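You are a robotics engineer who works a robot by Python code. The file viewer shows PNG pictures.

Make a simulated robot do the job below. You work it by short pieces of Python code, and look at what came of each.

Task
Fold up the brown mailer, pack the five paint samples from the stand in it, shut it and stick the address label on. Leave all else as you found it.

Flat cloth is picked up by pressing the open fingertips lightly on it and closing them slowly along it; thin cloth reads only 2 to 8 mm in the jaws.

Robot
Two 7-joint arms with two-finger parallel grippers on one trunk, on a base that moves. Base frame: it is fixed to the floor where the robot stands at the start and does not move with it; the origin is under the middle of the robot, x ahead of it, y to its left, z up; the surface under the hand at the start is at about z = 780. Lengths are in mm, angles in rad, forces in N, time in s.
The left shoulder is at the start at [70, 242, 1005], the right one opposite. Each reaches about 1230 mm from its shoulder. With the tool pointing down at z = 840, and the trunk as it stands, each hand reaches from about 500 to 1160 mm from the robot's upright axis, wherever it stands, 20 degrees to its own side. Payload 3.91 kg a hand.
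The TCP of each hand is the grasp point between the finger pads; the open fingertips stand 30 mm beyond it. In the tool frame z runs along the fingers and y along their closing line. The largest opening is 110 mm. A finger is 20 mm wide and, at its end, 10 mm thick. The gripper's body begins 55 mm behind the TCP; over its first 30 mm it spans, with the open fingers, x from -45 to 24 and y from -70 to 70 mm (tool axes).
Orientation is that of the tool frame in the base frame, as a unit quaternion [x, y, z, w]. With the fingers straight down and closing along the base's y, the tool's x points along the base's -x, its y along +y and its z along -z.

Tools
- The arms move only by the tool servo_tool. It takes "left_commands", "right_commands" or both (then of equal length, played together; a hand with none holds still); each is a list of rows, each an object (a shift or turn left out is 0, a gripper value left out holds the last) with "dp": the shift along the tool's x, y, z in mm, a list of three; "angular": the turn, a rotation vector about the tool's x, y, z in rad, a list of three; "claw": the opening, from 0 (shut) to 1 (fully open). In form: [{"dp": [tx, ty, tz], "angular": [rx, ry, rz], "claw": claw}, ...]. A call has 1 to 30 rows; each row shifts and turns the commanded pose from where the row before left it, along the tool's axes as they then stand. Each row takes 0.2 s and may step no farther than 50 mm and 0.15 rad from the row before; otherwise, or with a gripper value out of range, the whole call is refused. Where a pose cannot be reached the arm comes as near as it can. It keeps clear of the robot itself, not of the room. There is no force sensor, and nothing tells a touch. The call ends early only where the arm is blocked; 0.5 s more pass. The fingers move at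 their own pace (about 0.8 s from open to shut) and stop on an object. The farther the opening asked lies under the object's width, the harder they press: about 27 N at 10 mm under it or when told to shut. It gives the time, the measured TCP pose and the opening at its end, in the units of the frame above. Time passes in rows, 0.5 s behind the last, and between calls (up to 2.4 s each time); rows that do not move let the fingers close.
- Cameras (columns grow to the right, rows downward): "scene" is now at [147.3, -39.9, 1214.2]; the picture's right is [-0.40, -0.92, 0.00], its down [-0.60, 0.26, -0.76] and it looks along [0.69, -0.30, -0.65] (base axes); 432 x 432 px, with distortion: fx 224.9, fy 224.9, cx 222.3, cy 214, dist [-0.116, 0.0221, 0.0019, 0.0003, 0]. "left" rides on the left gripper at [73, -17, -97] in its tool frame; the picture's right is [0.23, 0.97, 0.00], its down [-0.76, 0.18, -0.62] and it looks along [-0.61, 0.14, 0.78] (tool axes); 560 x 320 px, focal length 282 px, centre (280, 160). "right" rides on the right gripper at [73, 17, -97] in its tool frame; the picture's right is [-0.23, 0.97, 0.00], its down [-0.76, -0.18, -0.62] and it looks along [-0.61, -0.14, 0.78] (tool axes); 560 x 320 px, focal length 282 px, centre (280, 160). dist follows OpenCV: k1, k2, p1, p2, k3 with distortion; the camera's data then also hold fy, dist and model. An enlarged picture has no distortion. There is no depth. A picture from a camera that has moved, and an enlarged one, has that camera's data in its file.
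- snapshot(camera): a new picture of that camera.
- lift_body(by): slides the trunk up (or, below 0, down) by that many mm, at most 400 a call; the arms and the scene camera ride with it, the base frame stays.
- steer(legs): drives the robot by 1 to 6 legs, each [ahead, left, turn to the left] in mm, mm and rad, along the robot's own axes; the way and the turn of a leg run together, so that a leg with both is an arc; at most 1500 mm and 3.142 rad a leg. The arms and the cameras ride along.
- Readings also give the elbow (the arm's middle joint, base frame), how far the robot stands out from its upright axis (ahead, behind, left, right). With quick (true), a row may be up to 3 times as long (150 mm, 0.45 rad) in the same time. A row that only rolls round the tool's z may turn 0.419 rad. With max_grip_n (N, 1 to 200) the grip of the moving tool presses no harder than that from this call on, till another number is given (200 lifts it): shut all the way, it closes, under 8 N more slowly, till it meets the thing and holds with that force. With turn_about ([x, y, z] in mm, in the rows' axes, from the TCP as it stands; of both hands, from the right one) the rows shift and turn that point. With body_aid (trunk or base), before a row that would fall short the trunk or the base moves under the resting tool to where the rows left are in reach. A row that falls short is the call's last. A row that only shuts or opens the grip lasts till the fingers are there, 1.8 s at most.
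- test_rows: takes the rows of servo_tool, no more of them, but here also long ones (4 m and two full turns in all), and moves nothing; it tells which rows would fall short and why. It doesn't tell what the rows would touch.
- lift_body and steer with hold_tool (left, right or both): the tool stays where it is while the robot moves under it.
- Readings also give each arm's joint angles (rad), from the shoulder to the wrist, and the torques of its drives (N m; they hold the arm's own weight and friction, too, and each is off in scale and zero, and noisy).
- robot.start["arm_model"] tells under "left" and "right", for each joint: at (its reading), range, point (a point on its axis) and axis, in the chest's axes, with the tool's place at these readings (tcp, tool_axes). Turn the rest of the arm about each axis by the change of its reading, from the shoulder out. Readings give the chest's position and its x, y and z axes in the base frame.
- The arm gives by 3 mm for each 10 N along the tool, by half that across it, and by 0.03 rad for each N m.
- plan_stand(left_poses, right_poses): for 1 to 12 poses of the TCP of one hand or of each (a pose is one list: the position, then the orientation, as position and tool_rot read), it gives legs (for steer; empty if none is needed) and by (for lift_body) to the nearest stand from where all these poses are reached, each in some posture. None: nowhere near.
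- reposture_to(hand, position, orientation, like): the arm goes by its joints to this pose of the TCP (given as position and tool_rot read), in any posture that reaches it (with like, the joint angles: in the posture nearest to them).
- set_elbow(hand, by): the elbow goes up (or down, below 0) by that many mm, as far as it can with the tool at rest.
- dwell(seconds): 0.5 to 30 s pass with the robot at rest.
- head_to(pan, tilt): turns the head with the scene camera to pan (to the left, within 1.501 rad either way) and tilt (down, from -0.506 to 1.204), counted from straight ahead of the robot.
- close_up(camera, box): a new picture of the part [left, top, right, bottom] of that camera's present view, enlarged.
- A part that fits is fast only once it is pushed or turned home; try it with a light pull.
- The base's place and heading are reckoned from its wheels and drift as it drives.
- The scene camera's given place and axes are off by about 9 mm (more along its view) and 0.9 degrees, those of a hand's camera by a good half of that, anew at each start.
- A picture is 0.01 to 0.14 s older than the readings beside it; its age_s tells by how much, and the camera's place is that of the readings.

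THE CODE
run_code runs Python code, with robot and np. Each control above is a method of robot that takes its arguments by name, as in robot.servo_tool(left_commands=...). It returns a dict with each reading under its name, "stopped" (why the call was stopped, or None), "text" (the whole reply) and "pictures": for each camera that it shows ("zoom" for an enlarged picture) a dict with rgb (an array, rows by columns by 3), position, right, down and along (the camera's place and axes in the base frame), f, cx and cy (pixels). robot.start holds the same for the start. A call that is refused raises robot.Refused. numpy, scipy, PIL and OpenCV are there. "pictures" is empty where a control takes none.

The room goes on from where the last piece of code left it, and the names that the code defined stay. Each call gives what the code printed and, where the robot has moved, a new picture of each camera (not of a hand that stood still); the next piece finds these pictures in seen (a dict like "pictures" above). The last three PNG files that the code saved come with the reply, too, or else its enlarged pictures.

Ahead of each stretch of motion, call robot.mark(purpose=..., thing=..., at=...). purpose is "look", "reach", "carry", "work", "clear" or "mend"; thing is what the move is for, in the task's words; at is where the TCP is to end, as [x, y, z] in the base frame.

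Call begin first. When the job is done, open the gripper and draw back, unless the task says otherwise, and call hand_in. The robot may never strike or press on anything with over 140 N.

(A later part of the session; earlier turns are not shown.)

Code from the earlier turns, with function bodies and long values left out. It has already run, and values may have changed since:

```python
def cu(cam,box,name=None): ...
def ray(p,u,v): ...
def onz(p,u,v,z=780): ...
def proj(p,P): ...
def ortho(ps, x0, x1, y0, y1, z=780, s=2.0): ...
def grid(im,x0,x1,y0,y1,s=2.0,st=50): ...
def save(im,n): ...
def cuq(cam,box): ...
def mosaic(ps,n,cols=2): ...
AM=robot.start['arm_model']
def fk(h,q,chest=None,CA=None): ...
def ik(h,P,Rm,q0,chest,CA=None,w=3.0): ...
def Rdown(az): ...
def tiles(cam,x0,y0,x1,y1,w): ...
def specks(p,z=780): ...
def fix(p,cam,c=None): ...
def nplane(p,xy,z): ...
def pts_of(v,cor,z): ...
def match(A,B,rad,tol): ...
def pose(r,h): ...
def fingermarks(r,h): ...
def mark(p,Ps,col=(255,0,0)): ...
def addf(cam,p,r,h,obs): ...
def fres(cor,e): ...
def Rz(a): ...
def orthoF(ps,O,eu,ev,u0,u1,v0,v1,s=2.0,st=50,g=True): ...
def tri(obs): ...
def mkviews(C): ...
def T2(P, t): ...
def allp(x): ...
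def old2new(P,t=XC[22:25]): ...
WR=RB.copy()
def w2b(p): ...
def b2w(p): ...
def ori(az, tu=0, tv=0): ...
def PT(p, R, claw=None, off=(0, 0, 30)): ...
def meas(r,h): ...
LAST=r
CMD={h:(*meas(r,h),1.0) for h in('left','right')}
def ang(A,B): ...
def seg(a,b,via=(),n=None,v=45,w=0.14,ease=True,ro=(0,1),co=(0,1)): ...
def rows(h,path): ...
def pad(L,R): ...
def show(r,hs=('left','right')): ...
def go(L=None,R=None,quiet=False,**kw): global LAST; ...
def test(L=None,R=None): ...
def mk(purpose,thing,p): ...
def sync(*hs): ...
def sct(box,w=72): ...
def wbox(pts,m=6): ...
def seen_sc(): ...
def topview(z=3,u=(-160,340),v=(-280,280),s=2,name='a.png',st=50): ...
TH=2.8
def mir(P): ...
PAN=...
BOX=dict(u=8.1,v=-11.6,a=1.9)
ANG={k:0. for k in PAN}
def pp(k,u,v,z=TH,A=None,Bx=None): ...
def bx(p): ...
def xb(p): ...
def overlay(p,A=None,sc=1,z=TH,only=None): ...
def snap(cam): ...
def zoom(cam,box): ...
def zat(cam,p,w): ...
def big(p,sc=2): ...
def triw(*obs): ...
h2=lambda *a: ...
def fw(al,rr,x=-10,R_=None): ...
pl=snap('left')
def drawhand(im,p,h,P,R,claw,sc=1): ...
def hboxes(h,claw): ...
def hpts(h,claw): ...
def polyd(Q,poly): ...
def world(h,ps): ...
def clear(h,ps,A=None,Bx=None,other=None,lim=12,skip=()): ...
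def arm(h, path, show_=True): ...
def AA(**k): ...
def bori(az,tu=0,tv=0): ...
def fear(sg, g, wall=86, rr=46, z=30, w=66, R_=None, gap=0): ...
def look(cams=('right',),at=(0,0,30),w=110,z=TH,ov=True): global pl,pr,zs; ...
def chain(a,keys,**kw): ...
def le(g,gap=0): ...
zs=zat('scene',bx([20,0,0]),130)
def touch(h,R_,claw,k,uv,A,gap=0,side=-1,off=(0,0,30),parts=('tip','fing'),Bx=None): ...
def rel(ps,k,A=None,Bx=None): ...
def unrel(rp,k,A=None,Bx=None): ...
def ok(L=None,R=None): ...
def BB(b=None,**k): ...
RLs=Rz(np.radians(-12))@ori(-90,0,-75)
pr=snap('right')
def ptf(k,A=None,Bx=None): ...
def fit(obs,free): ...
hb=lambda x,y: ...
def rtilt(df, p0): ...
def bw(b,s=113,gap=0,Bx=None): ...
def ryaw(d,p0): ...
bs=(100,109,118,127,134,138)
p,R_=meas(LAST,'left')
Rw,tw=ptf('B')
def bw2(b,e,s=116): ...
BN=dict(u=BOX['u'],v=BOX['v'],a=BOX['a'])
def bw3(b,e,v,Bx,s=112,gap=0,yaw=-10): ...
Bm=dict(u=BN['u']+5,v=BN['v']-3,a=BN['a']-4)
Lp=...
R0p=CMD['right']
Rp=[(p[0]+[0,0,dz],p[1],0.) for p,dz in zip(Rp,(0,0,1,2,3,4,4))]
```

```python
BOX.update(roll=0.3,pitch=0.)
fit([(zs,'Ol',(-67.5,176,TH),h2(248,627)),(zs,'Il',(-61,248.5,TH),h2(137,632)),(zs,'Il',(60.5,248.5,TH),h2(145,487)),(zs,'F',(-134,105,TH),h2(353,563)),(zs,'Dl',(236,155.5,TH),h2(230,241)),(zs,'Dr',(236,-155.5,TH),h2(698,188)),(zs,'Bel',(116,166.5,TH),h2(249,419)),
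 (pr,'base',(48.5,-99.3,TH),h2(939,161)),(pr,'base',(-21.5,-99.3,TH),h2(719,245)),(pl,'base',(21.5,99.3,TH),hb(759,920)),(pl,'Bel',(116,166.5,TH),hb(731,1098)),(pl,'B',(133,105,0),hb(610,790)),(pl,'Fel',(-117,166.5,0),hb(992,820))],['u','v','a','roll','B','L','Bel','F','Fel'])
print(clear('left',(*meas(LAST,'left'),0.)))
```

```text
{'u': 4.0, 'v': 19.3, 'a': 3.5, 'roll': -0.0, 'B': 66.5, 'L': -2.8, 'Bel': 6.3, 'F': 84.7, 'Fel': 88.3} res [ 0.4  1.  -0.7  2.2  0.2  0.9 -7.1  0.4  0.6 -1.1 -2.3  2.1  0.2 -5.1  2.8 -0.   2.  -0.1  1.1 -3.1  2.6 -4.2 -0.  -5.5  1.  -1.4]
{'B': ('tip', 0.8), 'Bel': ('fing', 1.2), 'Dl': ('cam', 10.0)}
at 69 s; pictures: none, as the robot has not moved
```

```python
sync('left')
def bear(h,g,Bx=None,gap=0):
    sg=1 if h=='left' else -1; k='Bel' if sg>0 else 'Ber'; Bx=Bx or BOX
    yaw=np.interp(g,[0,40,100,150,172],[-10,-4,12,24,26])*sg+Bx['a']; e=np.interp(g,[0,100,170],[20,22,24])
    A=AA(B=np.interp(g,[0,50,100,170],[68,72,69,62]),**{k:g})
    s=np.interp(g,[0,60,170],[28,24,22]); rr=np.interp(g,[0,40,100,150,172],[25,42,44,46,48])
    return touch(h,Rz(np.radians(yaw))@ori(-90*sg,0,-(90-e)*sg),0.,k,(66+s,sg*(105+rr)),A,gap=gap,Bx=Bx),A
gs=[8,26,46,66,86,106,124,142,158,170]
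sw=[bear('left',g) for g in gs]
for (ps,A),g in zip(sw,gs): print(g,xb(ps[0]+ps[1][:,2]*30).round(),clear('left',ps,A,other=CMD['right']))
path=chain(CMD['left'],[s[0] for s in sw],v=45,w=0.15)
if ok(path):
    mk('work','left back ear of the mailer',path[-1]); r=go(L=path)
ANG.update(B=62,Bel=168); look(('left',),at=(30,30,70),w=120)
```

```text
8 [ 86. 135.  23.] {'Bel': ('fing', -0.0)}
26 [ 72. 144.  27.] {'Bel': ('tip', 0.0)}
46 [ 53. 143.  32.] {'Bel': ('tip', 0.0)}
66 [ 41. 132.  35.] {'Bel': ('tip', -0.0)}
86 [ 34. 115.  38.] {'Bel': ('tip', -0.0)}
106 [34. 97. 39.] {'Bel': ('tip', 0.0)}
124 [38. 84. 38.] {'Bel': ('tip', 0.0)}
142 [46. 73. 36.] {'Bel': ('tip', -0.0)}
158 [53. 65. 33.] {'Fel': ('rail', 5.4), 'Bel': ('tip', 0.0)}
170 [60. 60. 30.] {'B': ('tip', 6.6), 'Fel': ('rail', -1.1), 'Bel': ('tip', 0.0)}
10 rows: every row is in reach
left tip [59.8 82.5 31.1] err [-0.2 -0.1  1.4] rot err [-0.2 -0.2  0.1] w 0.0 q [0.234, 0.522, -0.536, 1.721, -1.806, 0.696, -0.866] elb [-485.  499.  117.]
right tip [-58.2 -50.8  27.3] err [0.7 1.  2.3] rot err [ 0.2 -1.1  0.4] w 9.2 q [0.81, 0.586, -1.302, 1.922, -2.332, 1.58, -0.265] elb [-284. -507.  257.]
at 72 s; pictures: scene, left, a.png, b.png
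```

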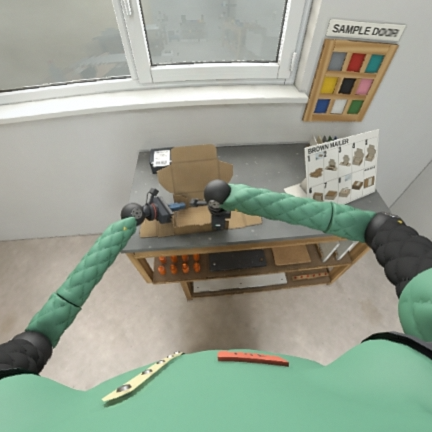

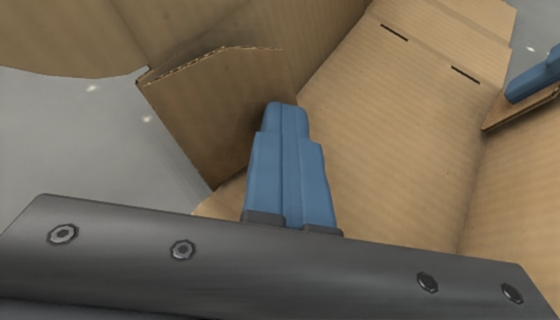

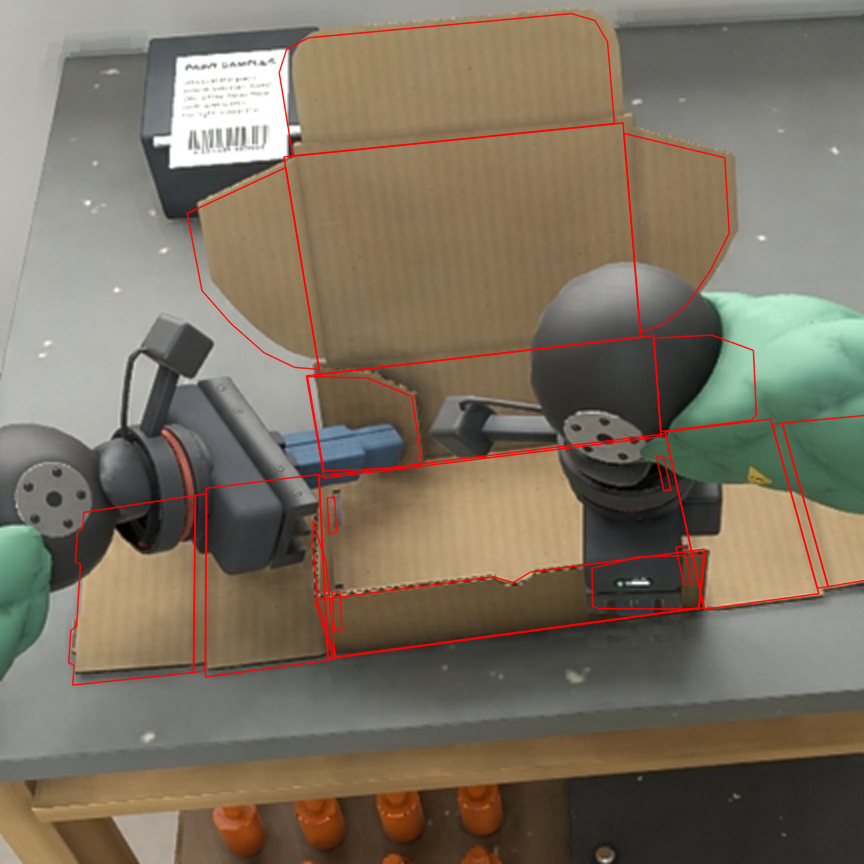

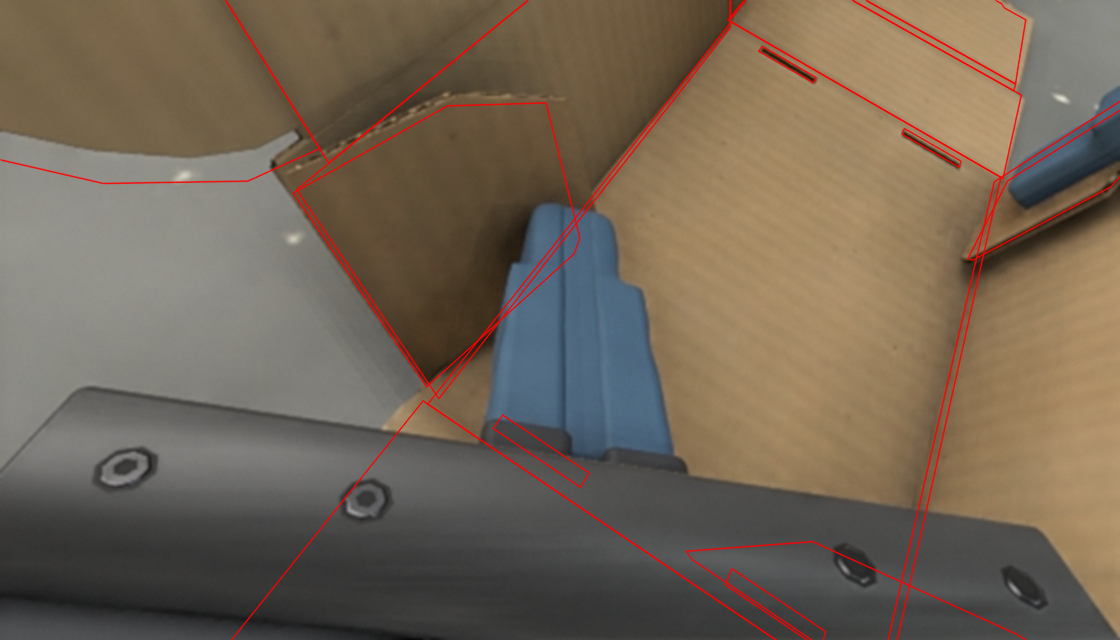

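```python
def sols(h,ps,n=60):
    lo,hi=np.array(AM[h]['range']).T; ch=np.array(LAST['chest position']); CA=LAST['chest axes']; out=[]
    rng=np.random.default_rng(0)
    for i in range(n):
        q,e=ik(h,w2b(ps[0]),WR@ps[1],lo+(hi-lo)*rng.random(7),ch,CA,w=0.3)
        if e<1: out.append((b2w(fk(h,q,ch,CA)[2][3]),q))
    out.sort(key=lambda t:t[0][2])
    for el,q in out[::max(1,len(out)//12)]: print(el.round(),q)
BT=dict(u=5.,v=110.,a=0.)
def sideplan(h,Bx,u0=-8):
    sg=1 if h=='left' else -1; s='l' if sg>0 else 'r'; out=[]
    def Rt(t): return Rz(np.radians(Bx['a']))@ori(180,0,-t*sg)
    def A_(t1,ph): return AA(**{'O'+s:t1,'S'+s:ph/2,'I'+s:ph/2,'Be'+s:88,'Fe'+s:89,'B':88})
    def upper(R_,w): # tool offset of the upper (inner) fingertip's centre
        return (0,-sg*(w/2+5),30)
    for t1,ph,t,w,d in [(0,0,50,0,56),(8,5,50,0,56),(19,12,50,0,56),(31,20,50,4,56),(43,31,50,14,55),(52,46,50,26,53),(57,63,50,38,51)]:
        R_=Rt(t); A=A_(t1,ph); out.append((touch(h,R_,w/110,'I'+s,(u0,sg*(182.5+d)),A,off=upper(R_,w),Bx=Bx),A))
    for t1,ph,t,d in [(64,76,48,50),(76,77,42,49),(86,79,35,48),(89,92,28,48),(89,107,21,48),(89,122,14,49),(89,137,8,50),(89,151,4,52),(89,163,1,53),(89.5,172,0,54)]:
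        R_=Rt(t); A=A_(t1,ph); Ro,to=ptf('O'+s,A,Bx)
        def gapo(w):
            ps=touch(h,R_,w/110,'I'+s,(u0,sg*(182.5+d)),A,off=upper(R_,w),Bx=Bx,parts=('tip',))
            P,N=hpts(h,w/110); m=np.isin(N,('tip','fing'))&(P[:,1]*sg>0); Q=(ps[0]+P[m]@R_.T-to)@Ro
            mm=polyd(Q[:,:2],PAN['O'+s][2])<0.8
            return (-Q[mm,2].max() if mm.any() else 50),ps
        ws=np.arange(11,100,1.1); g=np.array([gapo(w)[0] for w in ws]); g[g==50]=np.nan
        okk=np.where((g>=-0.3)&(g<1.5))[0]; w=ws[okk[0]] if len(okk) else ws[np.nanargmin(np.abs(g))]
        out.append((gapo(w)[1],A))
    return out
SL=sideplan('left',BT)
for ps,A in SL: print(A['Ol'],A['Il']*2,(ps[0]+ps[1][:,2]*30).round(),round(ps[2]*110),clear('left',ps,A,BT,lim=6))
sols('left',SL[0][0])
```

```text
0 0.0 [ -3. 352. -19.] 0 {'Il': ('tip', 0.1), 'table': ('tip', -26.9)}
8 5.0 [ -3. 352.  10.] 0 {'Il': ('tip', -0.3), 'table': ('tip', 2.1)}
19 12.0 [ -3. 343.  45.] 0 {'Il': ('tip', -0.0)}
31 20.0 [ -3. 326.  75.] 4 {'Il': ('tip', 0.0)}
43 31.0 [ -3. 299.  95.] 14 {'Il': ('tip', 0.0)}
52 46.0 [ -3. 270. 101.] 26 {'Il': ('tip', 0.0)}
57 63.0 [ -3. 247.  92.] 38 {'Il': ('tip', 0.0)}
64 76.0 [ -3. 231.  79.] 53 {'Ol': ('tip', 0.2), 'Sl': ('tip', 1.3), 'Il': ('tip', 0.0)}
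76 77.0 [ -3. 213.  76.] 55 {'Ol': ('tip', 0.4), 'Sl': ('tip', 4.8), 'Il': ('tip', 0.0)}
86 79.0 [ -3. 200.  71.] 56 {'Fel': ('tip', 6.0), 'Ol': ('tip', 0.3), 'Il': ('tip', -0.0)}
89 92.0 [ -3. 196.  61.] 56 {'Fel': ('tip', 3.0), 'Bel': ('tip', 3.9), 'Ol': ('tip', 0.3), 'Il': ('tip', 0.0)}
89 107.0 [ -3. 198.  52.] 57 {'Ol': ('tip', 4.6), 'Il': ('tip', -0.0)}
89 122.0 [ -3. 176.  78.] 44 {'Sl': ('tip', 4.8), 'Il': ('tip', 0.0)}
89 137.0 [ -3. 168.  76.] 64 {'Sl': ('tip', 2.0), 'Il': ('tip', -0.0)}
89 151.0 [ -3. 151.  74.] 99 {'Sl': ('tip', 1.1), 'Il': ('tip', -0.0)}
89 163.0 [ -3. 146.  53.] 99 {'Sl': ('tip', 5.7), 'Il': ('tip', 0.0)}
89.5 172.0 [ -3. 146.  33.] 99 {'Fel': ('fing', 4.8), 'Sl': ('fing', 0.6), 'Il': ('fing', -0.5)}
[-459.  321.   64.] [ 0.25  0.11  0.4   1.48  0.88 -2.01 -0.12]
[-489.  408.   75.] [ 0.2   0.29  0.19  1.48  1.13 -1.84 -0.  ]
[-499.  460.   91.] [ 0.18  0.4   0.07  1.48  1.26 -1.73  0.04]
[-476.  643.  233.] [ 0.33  0.86 -0.59  1.48  1.79 -1.22  0.06]
[-168.   97.  332.] [ 1.1  -0.35  1.8   1.48  2.26  2.01  1.87]
[-394.  698.  380.] [ 0.86  1.05 -1.45  1.48 -0.84  0.87  3.  ]
[-383.  699.  396.] [ 0.94  1.05 -1.56  1.48  2.36 -0.84 -0.18]
[-351.  695.  437.] [ 1.14  1.04 -1.86  1.48  2.56 -0.77 -0.3 ]
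[-285.  665.  510.] [ 1.46  0.93 -2.38  1.48 -0.11  0.69  2.53]
[-87. 255. 538.] [ 1.56 -0.02  2.57  1.48 -1.55 -1.44 -1.48]
[-87. 255. 538.] [ 1.56 -0.02  2.57  1.48 -1.55 -1.44 -1.48]
[-87. 255. 538.] [ 1.56 -0.02  2.57  1.48  1.59  1.44  1.67]
[-254.  640.  539.] [ 1.56  0.85 -2.57  1.48  0.12  0.7   2.36]
[-254.  640.  539.] [ 1.56  0.85 -2.57  1.48  0.12  0.7   2.36]
at 72 s; pictures: none, as the robot has not moved
```

```python
def touchf(h,R_,claw,k,uv,A,ysign,Bx,gap=0,parts=('tip',)):
    # like touch, but for one finger (tool y sign), on the outer face
    Rp,tp=ptf(k,A,Bx); P,N=hpts(h,claw); P=P[np.isin(N,parts)&(P[:,1]*ysign>=0)]
    off=np.array([0,ysign*(claw*55+5),30.])
    p=Rp@np.array([*uv,0.])+tp-R_@off; Q=(p+P@R_.T-tp)@Rp; m=polyd(Q[:,:2],PAN[k][2])<0.8
    return (p+Rp[:,2]*(-gap-Q[m,2].max()),R_,claw)
def sideplan(h,Bx,u0=-36):
    sg=1 if h=='left' else -1; s='l' if sg>0 else 'r'; out=[]
    def Rt(t): return Rz(np.radians(Bx['a']))@ori(0,0,-t*sg)
    yi=float(np.sign(-sg*ori(0)[1,1]))   # tool-y sign of the inner finger
    def A_(t1,ph): return AA(**{'O'+s:t1,'S'+s:ph/2,'I'+s:ph/2,'Be'+s:89,'Fe'+s:89,'B':88,'F':83})
    for t1,ph,t,w,d in [(0,0,50,0,60),(8,5,50,0,59),(19,12,50,0,58),(31,20,50,4,56),(43,31,50,14,55),(52,46,50,26,53),(57,63,50,38,51)]:
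        A=A_(t1,ph); out.append((touchf(h,Rt(t),w/110,'I'+s,(u0,sg*(182.5+d)),A,yi,Bx,parts=('tip','fing')),A))
    for t1,ph,t,d in [(64,76,48,50),(76,77,42,49),(86,79,35,48),(89,92,28,48),(89,107,21,48),(89,122,14,49),(89,137,8,50),(89,151,4,52),(89,163,1,53),(89.5,172,0,54)]:
        R_=Rt(t); A=A_(t1,ph); Ro,to=ptf('O'+s,A,Bx)
        def gapo(w):
            ps=touchf(h,R_,w/110,'I'+s,(u0,sg*(182.5+d)),A,yi,Bx)
            P,N=hpts(h,w/110); m=np.isin(N,('tip','fing'))&(P[:,1]*yi<0); Q=(ps[0]+P[m]@R_.T-to)@Ro
            mm=polyd(Q[:,:2],PAN['O'+s][2])<0.8
            return (-Q[mm,2].max() if mm.any() else np.nan),ps
        ws=np.arange(11,80,1.1); g=np.array([gapo(w)[0] for w in ws])
        okk=np.where((g>=-0.3)&(g<1.5))[0]; w=ws[okk[0]] if len(okk) else ws[np.nanargmin(np.abs(g))]
        out.append((gapo(w)[1],A))
    return out
SL=sideplan('left',BT)
for ps,A in SL: print(A['Ol'],A['Il']*2,(ps[0]+ps[1][:,2]*30).round(),round(ps[2]*110),clear('left',ps,A,BT,lim=11))
sync('left')
ret=[bear('left',g)[0] for g in (156,136,112,90,72)]
s0=SL[0][0]; pre=(s0[0]+[0,26,-3],s0[1],0.)
tr=seg(ret[-1],pre,via=[ret[-1][0]+[0,150,95],pre[0]+[0,25,85]],w=0.15,ro=(0.1,0.95))
for ps in tr: print((ps[0]+ps[1][:,2]*30).round(),clear('left',ps,AA(B=66,Bel=82)),clear('left',ps,AA(B=66,Bel=82),BT))
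arm('left',ret+tr+[s[0] for s in SL]); ok(ret+tr)
```

```text
0 0.0 [-31. 356. -17.] 0 {'Il': ('tip', -0.0), 'table': ('tip', -25.0)}
8 5.0 [-31. 355.  10.] 0 {'Il': ('tip', -0.3), 'table': ('tip', 2.8)}
19 12.0 [-31. 345.  45.] 0 {'Il': ('tip', 0.0)}
31 20.0 [-31. 326.  75.] 4 {'Il': ('tip', 0.0)}
43 31.0 [-31. 299.  95.] 14 {'Il': ('tip', 0.0)}
52 46.0 [-31. 270. 101.] 26 {'Il': ('tip', 0.0)}
57 63.0 [-31. 247.  92.] 38 {'Sl': ('tip', 9.8), 'Il': ('tip', 0.0)}
64 76.0 [-31. 231.  79.] 53 {'Ol': ('tip', 0.2), 'Sl': ('tip', 1.3), 'Il': ('tip', 0.0)}
76 77.0 [-31. 213.  76.] 55 {'Ol': ('tip', 0.4), 'Sl': ('tip', 4.8), 'Il': ('tip', 0.0)}
86 79.0 [-31. 200.  71.] 56 {'Fel': ('tip', 6.2), 'Ol': ('tip', 0.3), 'Sl': ('tip', 7.4), 'Il': ('tip', -0.0)}
89 92.0 [-31. 196.  61.] 56 {'Fel': ('tip', 3.3), 'Ol': ('tip', 0.3), 'Sl': ('tip', 9.6), 'Il': ('tip', 0.0)}
89 107.0 [-31. 196.  53.] 53 {'Fel': ('tip', 3.4), 'Ol': ('tip', 0.5), 'Sl': ('tip', 9.2), 'Il': ('tip', -0.0)}
89 122.0 [-31. 197.  45.] 47 {'Fel': ('tip', 2.6), 'Ol': ('tip', -0.3), 'Sl': ('tip', 6.5), 'Il': ('tip', 0.0)}
89 137.0 [-31. 200.  36.] 41 {'Fel': ('tip', 2.6), 'Ol': ('tip', -0.2), 'Sl': ('fing', 4.2), 'Il': ('tip', 0.0)}
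89 151.0 [-31. 203.  28.] 33 {'Fel': ('tip', 2.6), 'Dl': ('cam', 10.8), 'Ol': ('tip', -0.1), 'Sl': ('fing', 2.4), 'Il': ('tip', 0.0)}
89 163.0 [-31. 208.  22.] 24 {'L': ('cam', 10.9), 'Fel': ('tip', 2.6), 'Dl': ('cam', 10.5), 'Ol': ('tip', -0.0), 'Sl': ('fing', 0.1), 'Il': ('tip', 0.0)}
89.5 172.0 [-31. 212.  17.] 18 {'Fel': ('fing', 3.2), 'Dl': ('cam', 10.2), 'Ol': ('fing', 0.5), 'Sl': ('fing', 0.8), 'Il': ('tip', -0.0)}
[ 34. 156.  41.] {} {'Fel': ('rail', 10.4), 'Bel': ('fing', -1.3)}
[ 34. 171.  50.] {} {'Bel': ('fing', -1.3)}
[ 32. 195.  61.] {} {'Bel': ('tip', -1.3)}
[ 30. 220.  70.] {} {'Bel': ('tip', -1.4)}
[ 26. 245.  76.] {} {}
[ 21. 271.  80.] {} {}
[ 14. 297.  81.] {} {}
[  6. 322.  77.] {} {}
[ -3. 346.  68.] {} {}
[-13. 366.  52.] {} {}
[-22. 380.  31.] {} {}
[-29. 385.   6.] {'table': ('tip', -2.6)} {'table': ('tip', -2.6)}
[-31. 384. -12.] {'table': ('tip', -19.5)} {'table': ('tip', -19.5)}
[-31. 382. -20.] {'table': ('tip', -28.0)} {'table': ('tip', -28.0)}
left q [ 0.64  0.74 -1.02  1.85 -2.23  1.59  0.91] elbow [-359.  590.  248.] card clearance 574 ik err 0.0
19 rows: every row is in reach
at 72 s; pictures: scene
```

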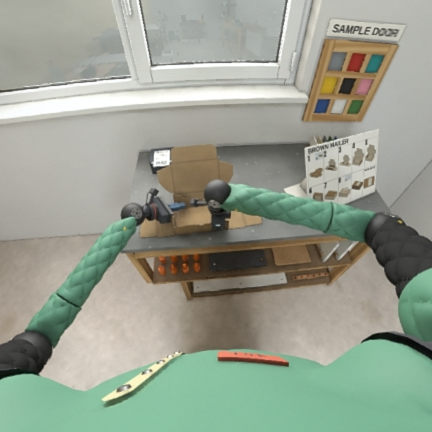

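```python
sync('right'); GR=rel(CMD['right'],'F')
B_0=dict(u=BOX['u'],v=BOX['v']-1,a=2.8); GR=rel(CMD['right'],'F',None,B_0)
ss=(1-np.cos(np.linspace(0,np.pi,8)[1:]))/2
Rs=[unrel(GR,'F',None,dict(u=B_0['u']+(BT['u']-B_0['u'])*s,v=B_0['v']+(BT['v']-B_0['v'])*s,a=B_0['a']*(1-s),z=2.5*min(1,3*s))) for s in ss]
Lp=ret+tr; Rp=[CMD['right']]*12+Rs
if ok(Lp,Rp):
    mk('reach','left side wall of the mailer',pre); r=go(L=Lp,R=Rp)
BOX.clear(); BOX.update(BT); ANG.update(B=66,Bel=82); look(('left','right'),at=(20,20,50),w=140)
```

```text
19 rows: every row is in reach
left tip [-31.  381.8 -21.6] err [ 0.1  0.1 -1.4] rot err [-0.1  0.1 -0. ] w 0.0 q [0.278, 0.942, -0.595, 1.539, -1.281, 1.176, 0.023] elb [-503.  669.  257.]
right tip [-60.9  42.2  27.6] err [-0.3 -1.6 -2.2] rot err [-0.4  0.4  0.2] w 9.2 q [0.817, 0.421, -1.316, 1.845, -2.365, 1.651, -0.162] elb [-254. -427.  232.]
at 77 s; pictures: scene, right, left, a.png, b.png
```

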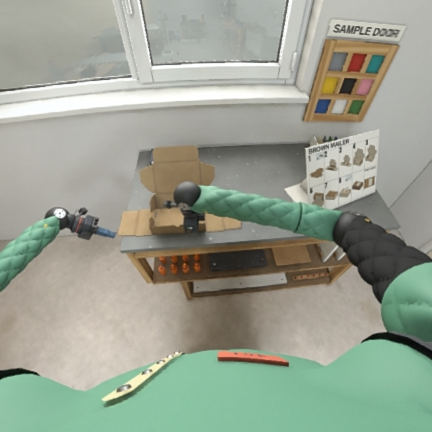

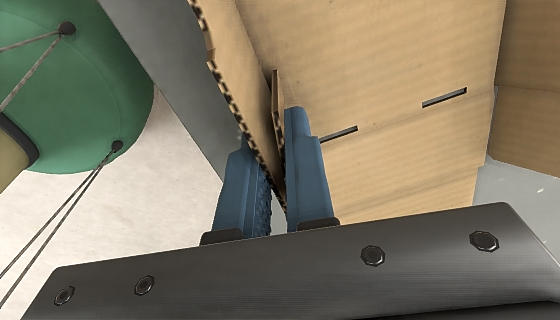

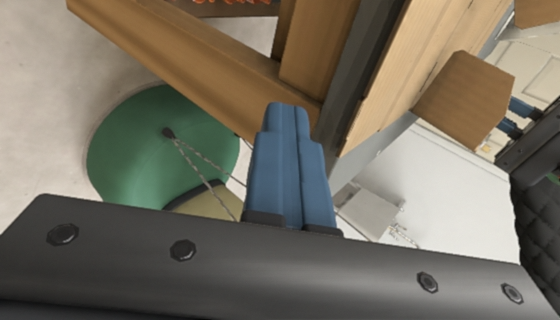

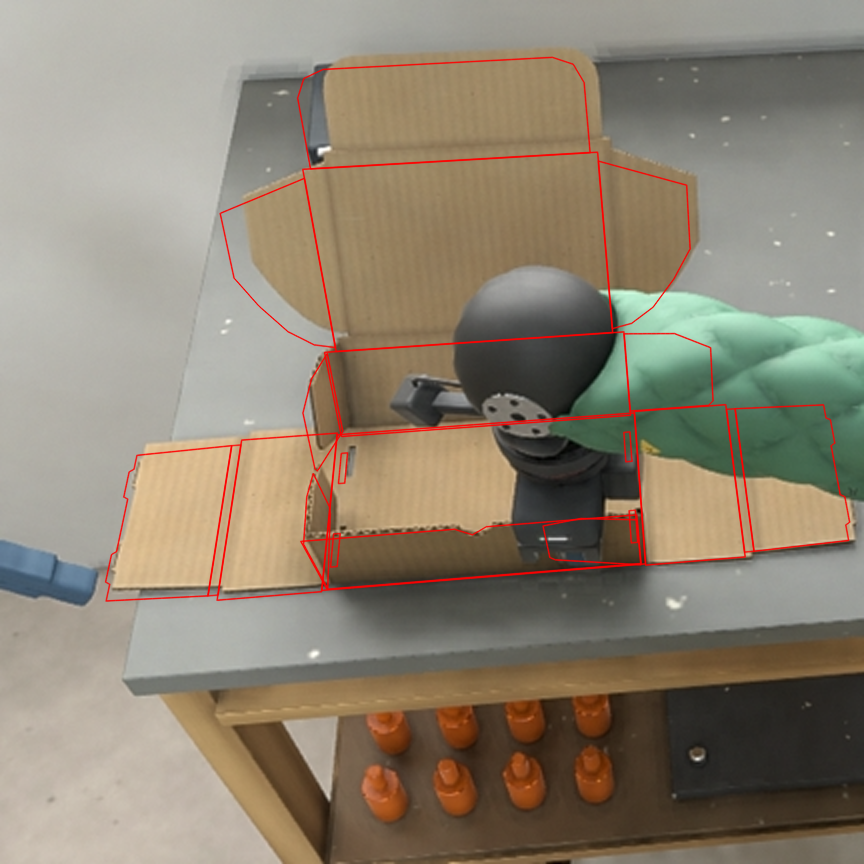

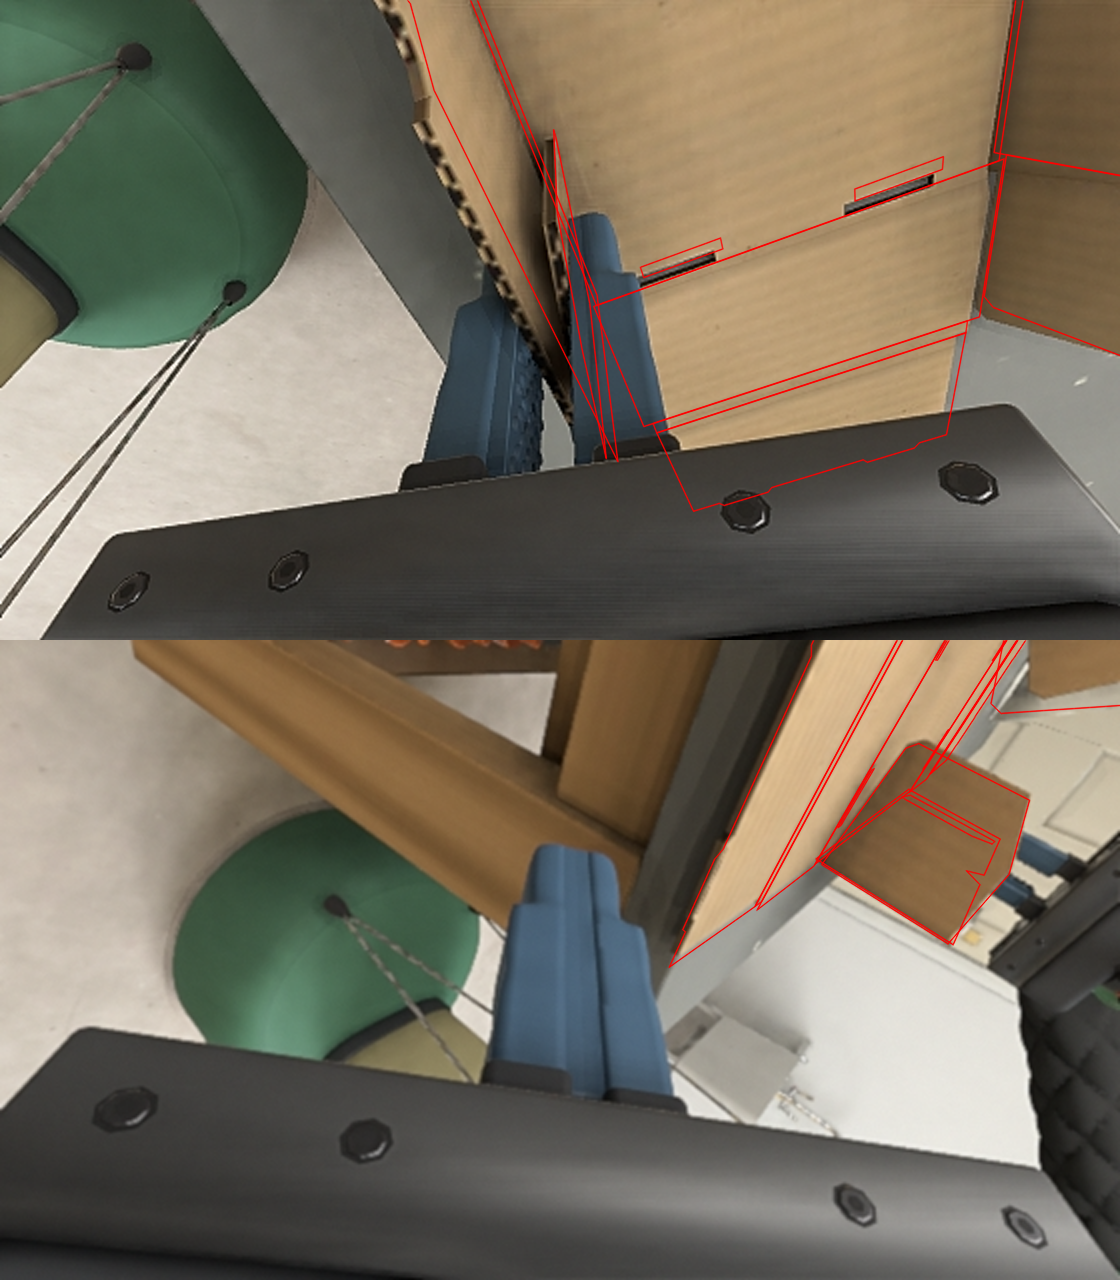

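```python
fit([(zs,'Ol',(-67.5,176,TH),h2(222,591)),(zs,'Il',(-61,248.5,TH),h2(111,588)),(zs,'Il',(60.5,248.5,TH),h2(146,445)),(zs,'Ir',(-61,-248.5,TH),h2(854,539)),(zs,'F',(-134,105,TH),h2(306,533)),(zs,'Dl',(236,155.5,TH),h2(243,196)),(zs,'Dr',(236,-155.5,TH),h2(697,175)),(zs,'B',(133,105,TH),h2(333,338)),
 (pr,'base',(48.5,-99.3,TH),h2(933,174)),(pr,'base',(-21.5,-99.3,TH),h2(714,252)),(pl,'Il',(-61,248.5,TH),hb(672,966))],['u','v','a','B','L','F'])
sync('right'); p0=CMD['right']
RRs=Rz(np.radians(BOX['a']))@ori(90,0,73)
gB=PT(bx([70,-86,46]),RRs,64/110)
preB=PT(bx([72,-190,62]),RRs,64/110)
o1=(p0[0]+[3,0,0],p0[1],0.3); o2=(p0[0]+[8,-4,28],p0[1],0.42); o3=(p0[0]+[10,-15,58],p0[1],0.5)
tr=seg(o3,preB,via=[o3[0]+[15,-110,30]],w=0.15,ease=False)
ins=seg(preB,gB,v=35,ease=False)
A=AA(Fer=88)
for ps in [o2,o3]+tr+ins: print(xb(ps[0]+ps[1][:,2]*30).round(),clear('right',ps,A))
print(clear('right',(gB[0],gB[1],0.03),AA(Fer=88,B=88)))
arm('right',[o1,o2,o3]+tr+ins); ok(R=[o1,o2,o3]+tr+ins)
```

```text
{'u': 6.7, 'v': 106.4, 'a': -1.2, 'B': 54.2, 'L': -1.3, 'F': 86.6} res [-0.2  1.4  0.5  2.6 -0.4  1.7 -0.9  3.6 -0.4 -0.1  0.7  1.6 -2.2  1.8  2.7  2.4  2.6 -1.2  2.4 -1.9  2.7 -5.6]
[-58. -69.  56.] {'F': ('tip', 9.1)}
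[-56. -80.  86.] {}
[-51. -99.  91.] {}
[ -44. -117.   95.] {}
[ -33. -134.   96.] {}
[ -19. -150.   95.] {}
[  -3. -162.   91.] {}
[  15. -172.   85.] {}
[  34. -180.   78.] {}
[  53. -186.   71.] {}
[  72. -190.   62.] {}
[  71. -164.   58.] {'Ber': ('tip', 8.1)}
[  71. -138.   54.] {'Ber': ('tip', -1.3), 'Dr': ('tip', 8.8)}
[  70. -112.   50.] {'B': ('tip', 3.6), 'L': ('tip', 10.7), 'Ber': ('tip', -1.3), 'Dr': ('tip', -0.5)}
[ 70. -86.  46.] {'B': ('tip', -1.3), 'L': ('tip', -1.3), 'Ber': ('fing', -1.4), 'Dr': ('tip', -1.3)}
{'B': ('tip', -1.2), 'L': ('tip', 6.8), 'Ber': ('fing', -1.3), 'Dr': ('fing', 8.4)}
right q [ 0.49  0.42 -0.72  1.41 -1.28  1.02 -1.4 ] elbow [-366. -434.  147.] card clearance 49 ik err 0.0
16 rows: every row is in reach
at 77 s; pictures: scene
```

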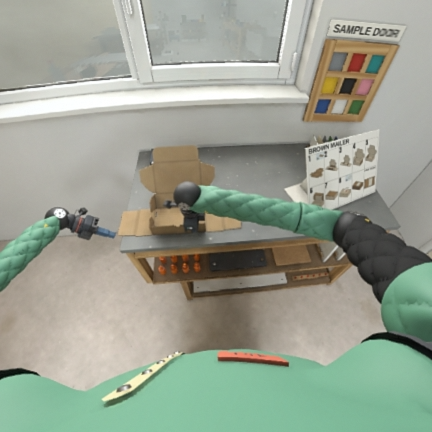

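```python
gB=PT(bx([79,-86,45]),RRs,102/110); preB=PT(bx([78,-185,62]),RRs,102/110)
tr=seg(o3,preB,via=[o3[0]+[15,-110,30]],w=0.15,ease=False)
ins=seg(preB,gB,v=35,ease=False)
for ps in tr[-3:]+ins: print(xb(ps[0]+ps[1][:,2]*30).round(),clear('right',ps,A))
path=[o1,o2,o3]+tr
arm('right',path+ins)
if ok(R=path+ins):
    mk('clear','front wall of the mailer',o3); go(R=[o1,o2,o3],quiet=True)
    mk('reach','back wall of the mailer',gB); r=go(R=tr)
ANG.update(Fer=88,F=81); look(('right',),at=(20,-20,50),w=140)
```

```text
[  38. -177.   78.] {}
[  58. -182.   70.] {}
[  78. -185.   62.] {}
[  78. -152.   56.] {}
[  79. -119.   51.] {}
[ 79. -86.  45.] {'Ber': ('rail', 9.8), 'Dr': ('fing', 9.2)}
right q [ 0.51  0.41 -0.72  1.38 -1.28  1.03 -1.41] elbow [-360. -428.  148.] card clearance 50 ik err 0.0
15 rows: every row is in reach
left tip [-31.5 381.7 -22.3] err [-0.4  0.  -2.1] rot err [-0.1  0.1 -0. ] w 0.0 q [0.276, 0.941, -0.593, 1.534, -1.279, 1.176, 0.017] elb [-504.  672.  261.]
right tip [ 82.3 -81.5  59.3] err [ 1.2 -1.4 -3. ] rot err [ 0.5  0.3 -0.4] w 102.1 q [0.499, 0.557, -0.7, 1.438, -1.155, 1.07, -1.452] elb [-382. -503.  174.]
at 81 s; pictures: scene, right, a.png, b.png
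```

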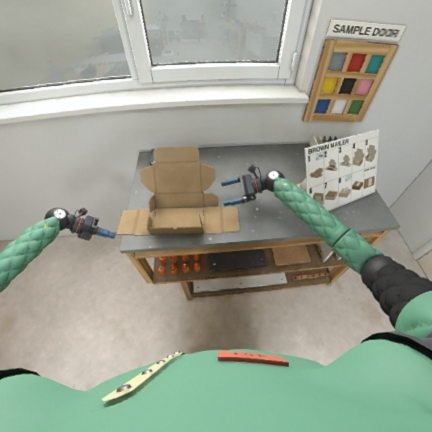

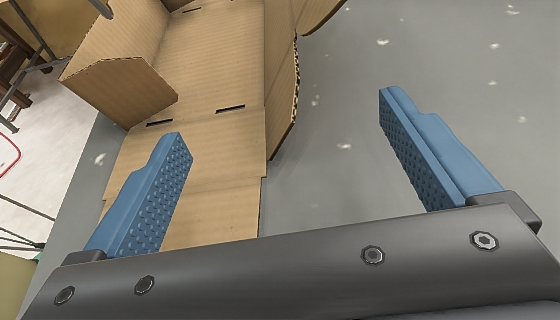

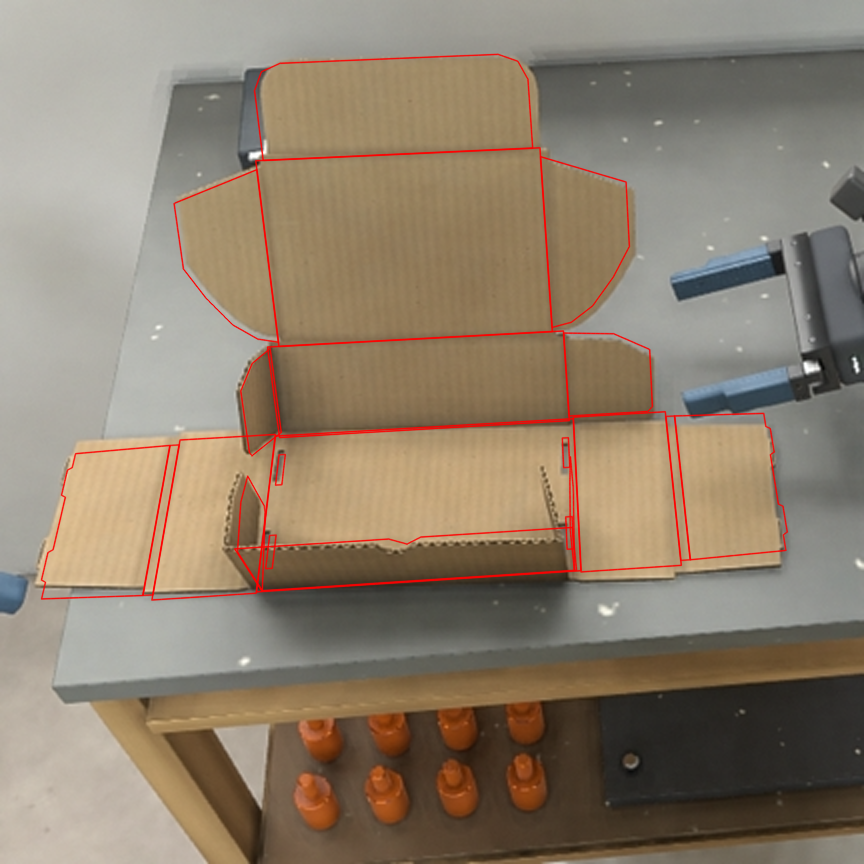

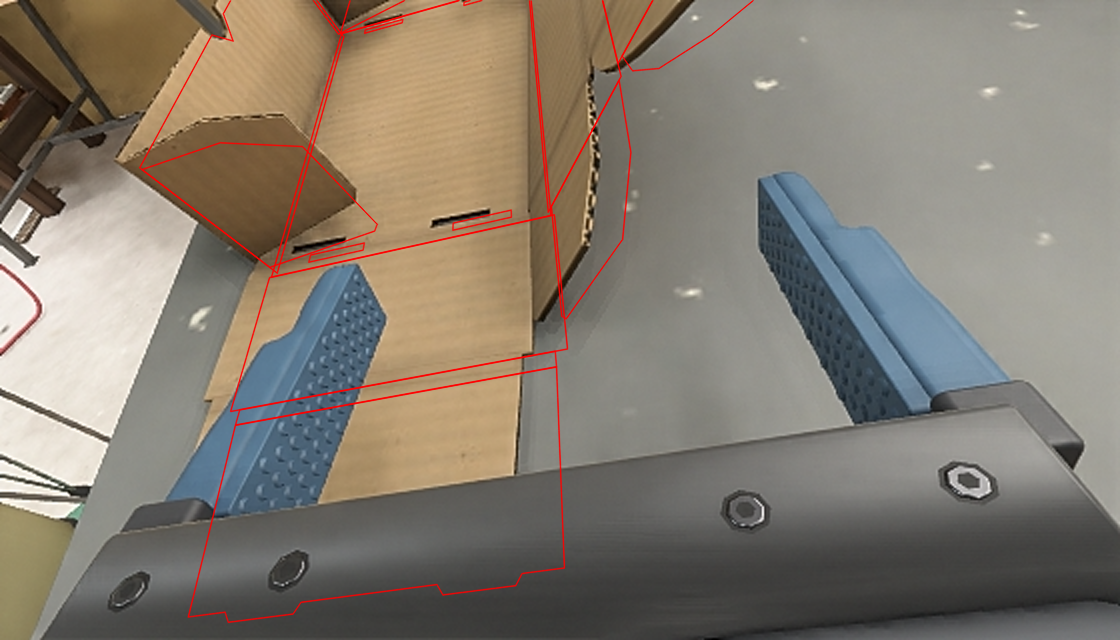

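```python
ANG.update(Fer=100)
fit([(zs,'Ol',(-67.5,176,TH),h2(151,594)),(zs,'Il',(-61,248.5,TH),h2(35,585)),(zs,'Il',(60.5,248.5,TH),h2(77,443)),(zs,'Ir',(-61,-248.5,TH),h2(780,564)),(zs,'F',(-134,105,TH),h2(225,548)),(zs,'F',(-134,-105,TH),h2(563,541)),(zs,'Dl',(236,155.5,TH),h2(175,203)),(zs,'Dr',(236,-155.5,TH),h2(634,188)),(zs,'B',(133,105,TH),h2(270,346)),(zs,'Fer',(-117,-166.5,TH),h2(541,466)),(zs,'Fel',(-117,166.5,0),h2(238,475)),(zs,'Bel',(116,166.5,0),h2(237,392)),
 (pr,'base',(48.5,-99.3,TH),h2(489,210)),(pr,'base',(-48.5,-103.7,TH),h2(293,253)),(pr,'F',(-134,-105,0),h2(116,160)),(pr,'Fer',(-117,-166.5,0),h2(284,116)),(pr,'Ber',(116,-166.5,0),h2(589,244)),(pr,'Or',(67.5,-176,TH),h2(531,354))],['u','v','a','B','L','F','Fer','Fel','Bel','Ber'])
```

```text
{'u': 4.5, 'v': 109.4, 'a': -3.7, 'B': 56.4, 'L': 1.5, 'F': 78.9, 'Fer': 103.2, 'Fel': 88.8, 'Bel': 82.8, 'Ber': 1.8} res [-4.4 -0.5  0.6  2.   0.6  0.7 -0.1  2.4 -0.3  1.1 -0.3 -0.1  1.1 -1.4 -0.4  3.5 -0.3 -0.4 -0.3  2.5 -0.  -0.2 -0.   0.1  3.3  0.9  2.1  1.8  1.7  2.1  0.4
  1.8 -0.3  1.3  3.1 -0. ]
at 81 s; pictures: none, as the robot has not moved
```

```python
sync('right')
BOX['a']=-3.3
RRs=Rz(np.radians(BOX['a']))@ori(90,0,73)
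g1=PT(bx([78,-86,44]),RRs,100/110)
ins=seg(CMD['right'],g1,v=38,ease=False)
cl=[PT(bx([u,-86,z]),RRs,w/110) for u,z,w in ((74,44,72),(70,44,46),(68,44,24),(67,44,8),(67,44,0))]
cl.append(cl[-1])
if ok(R=ins+cl):
    mk('reach','back wall of the mailer',cl[-1]); r=go(R=ins+cl)
ANG.update(B=89,L=0); look(('right','left'),at=(20,20,50),w=140)
```

```text
9 rows: every row is in reach
left tip [-31.9 381.8 -22.2] err [-0.8  0.2 -2. ] rot err [-0.1  0.1 -0. ] w 0.0 q [0.278, 0.939, -0.595, 1.532, -1.279, 1.176, 0.017] elb [-507.  670.  260.]
right tip [64.3 21.9 49.2] err [-2.   2.2  5.2] rot err [0.  0.3 0.1] w 7.3 q [0.497, 0.469, -0.78, 1.478, -1.264, 0.929, -1.361] elb [-373. -459.  155.]
at 84 s; pictures: scene, right, a.png, b.png
```

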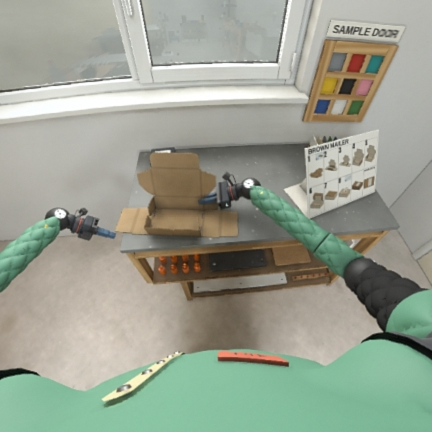

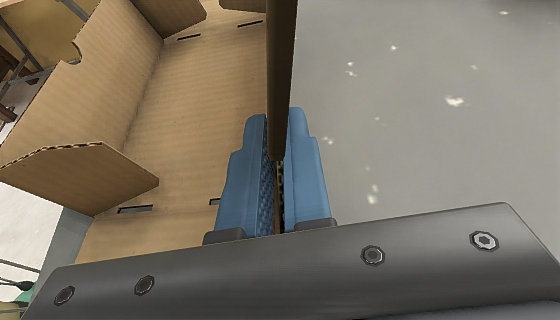

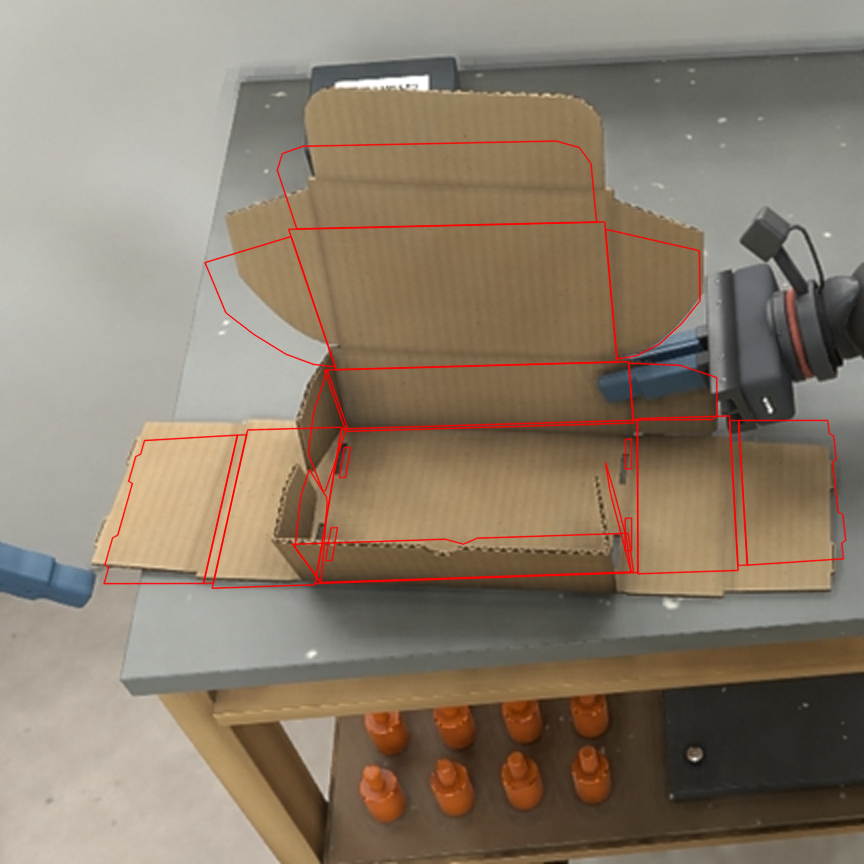

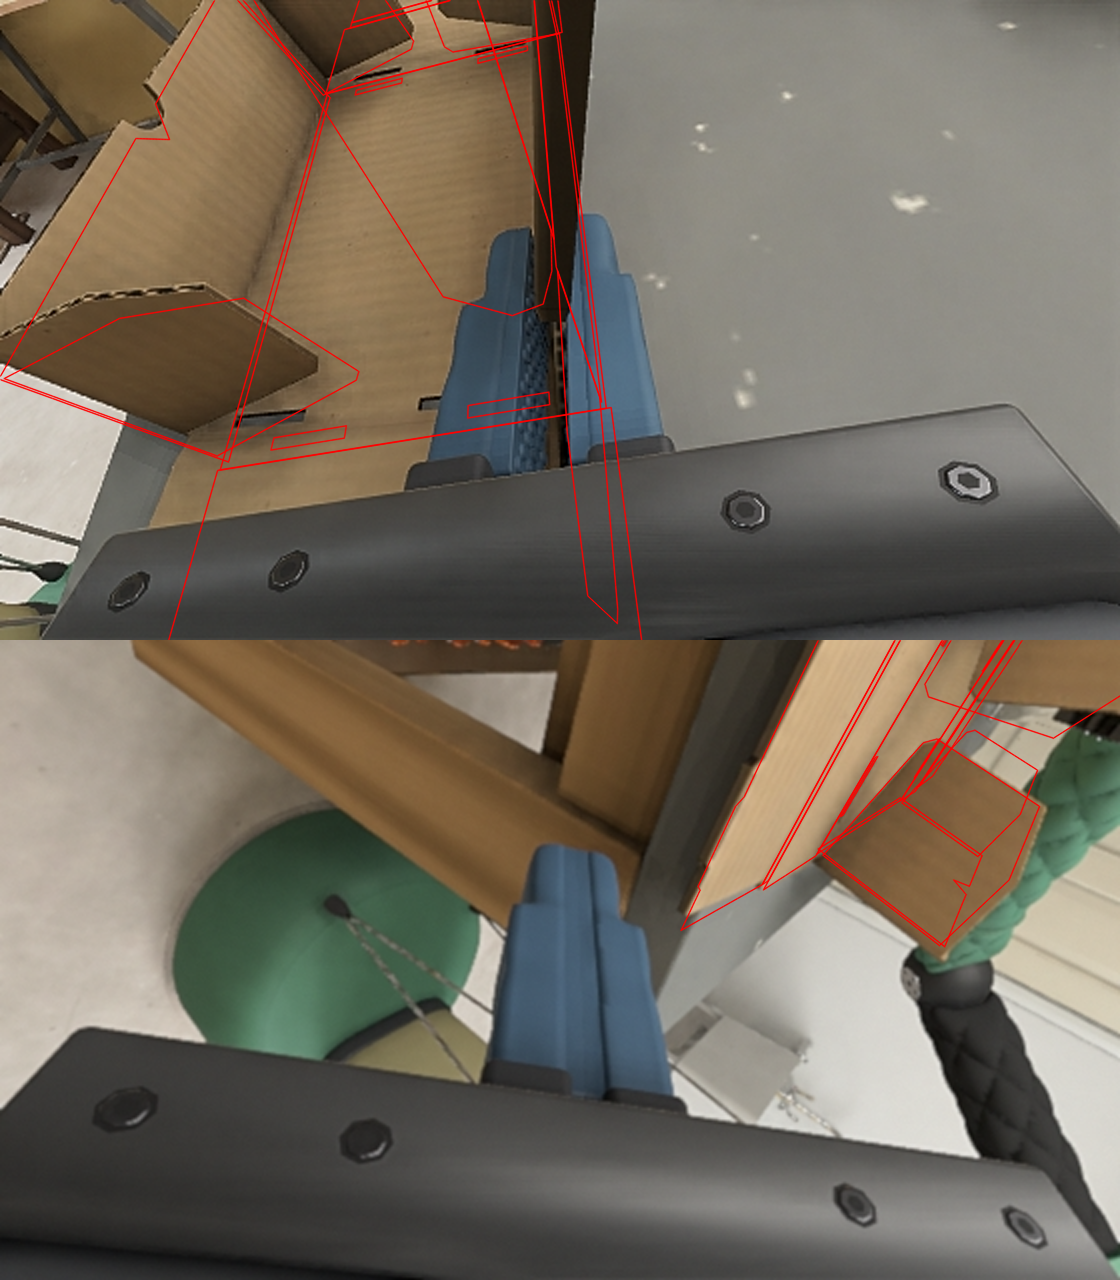

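```python
p=CMD['right']; path=[(p[0]+[0,0,5],p[1],0.),(p[0]+[0,0,9],p[1],0.),(p[0]+[0,0,9],p[1],0.)]
mk('mend','back wall of the mailer',path[-1]); r=go(R=path)
look(('right','left'),at=(20,20,50),w=140)
```

```text
left tip [-31.7 381.8 -22.1] err [-0.6  0.1 -1.9] rot err [-0.1  0.1 -0. ] w 0.0 q [0.276, 0.941, -0.595, 1.536, -1.279, 1.176, 0.019] elb [-505.  671.  261.]
right tip [64.6 20.4 53.6] err [-1.8  0.8  0.7] rot err [-0.2 -0.   0.2] w 3.0 q [0.501, 0.476, -0.782, 1.496, -1.272, 0.923, -1.349] elb [-369. -462.  157.]
at 84 s; pictures: scene, right, a.png, b.png
```

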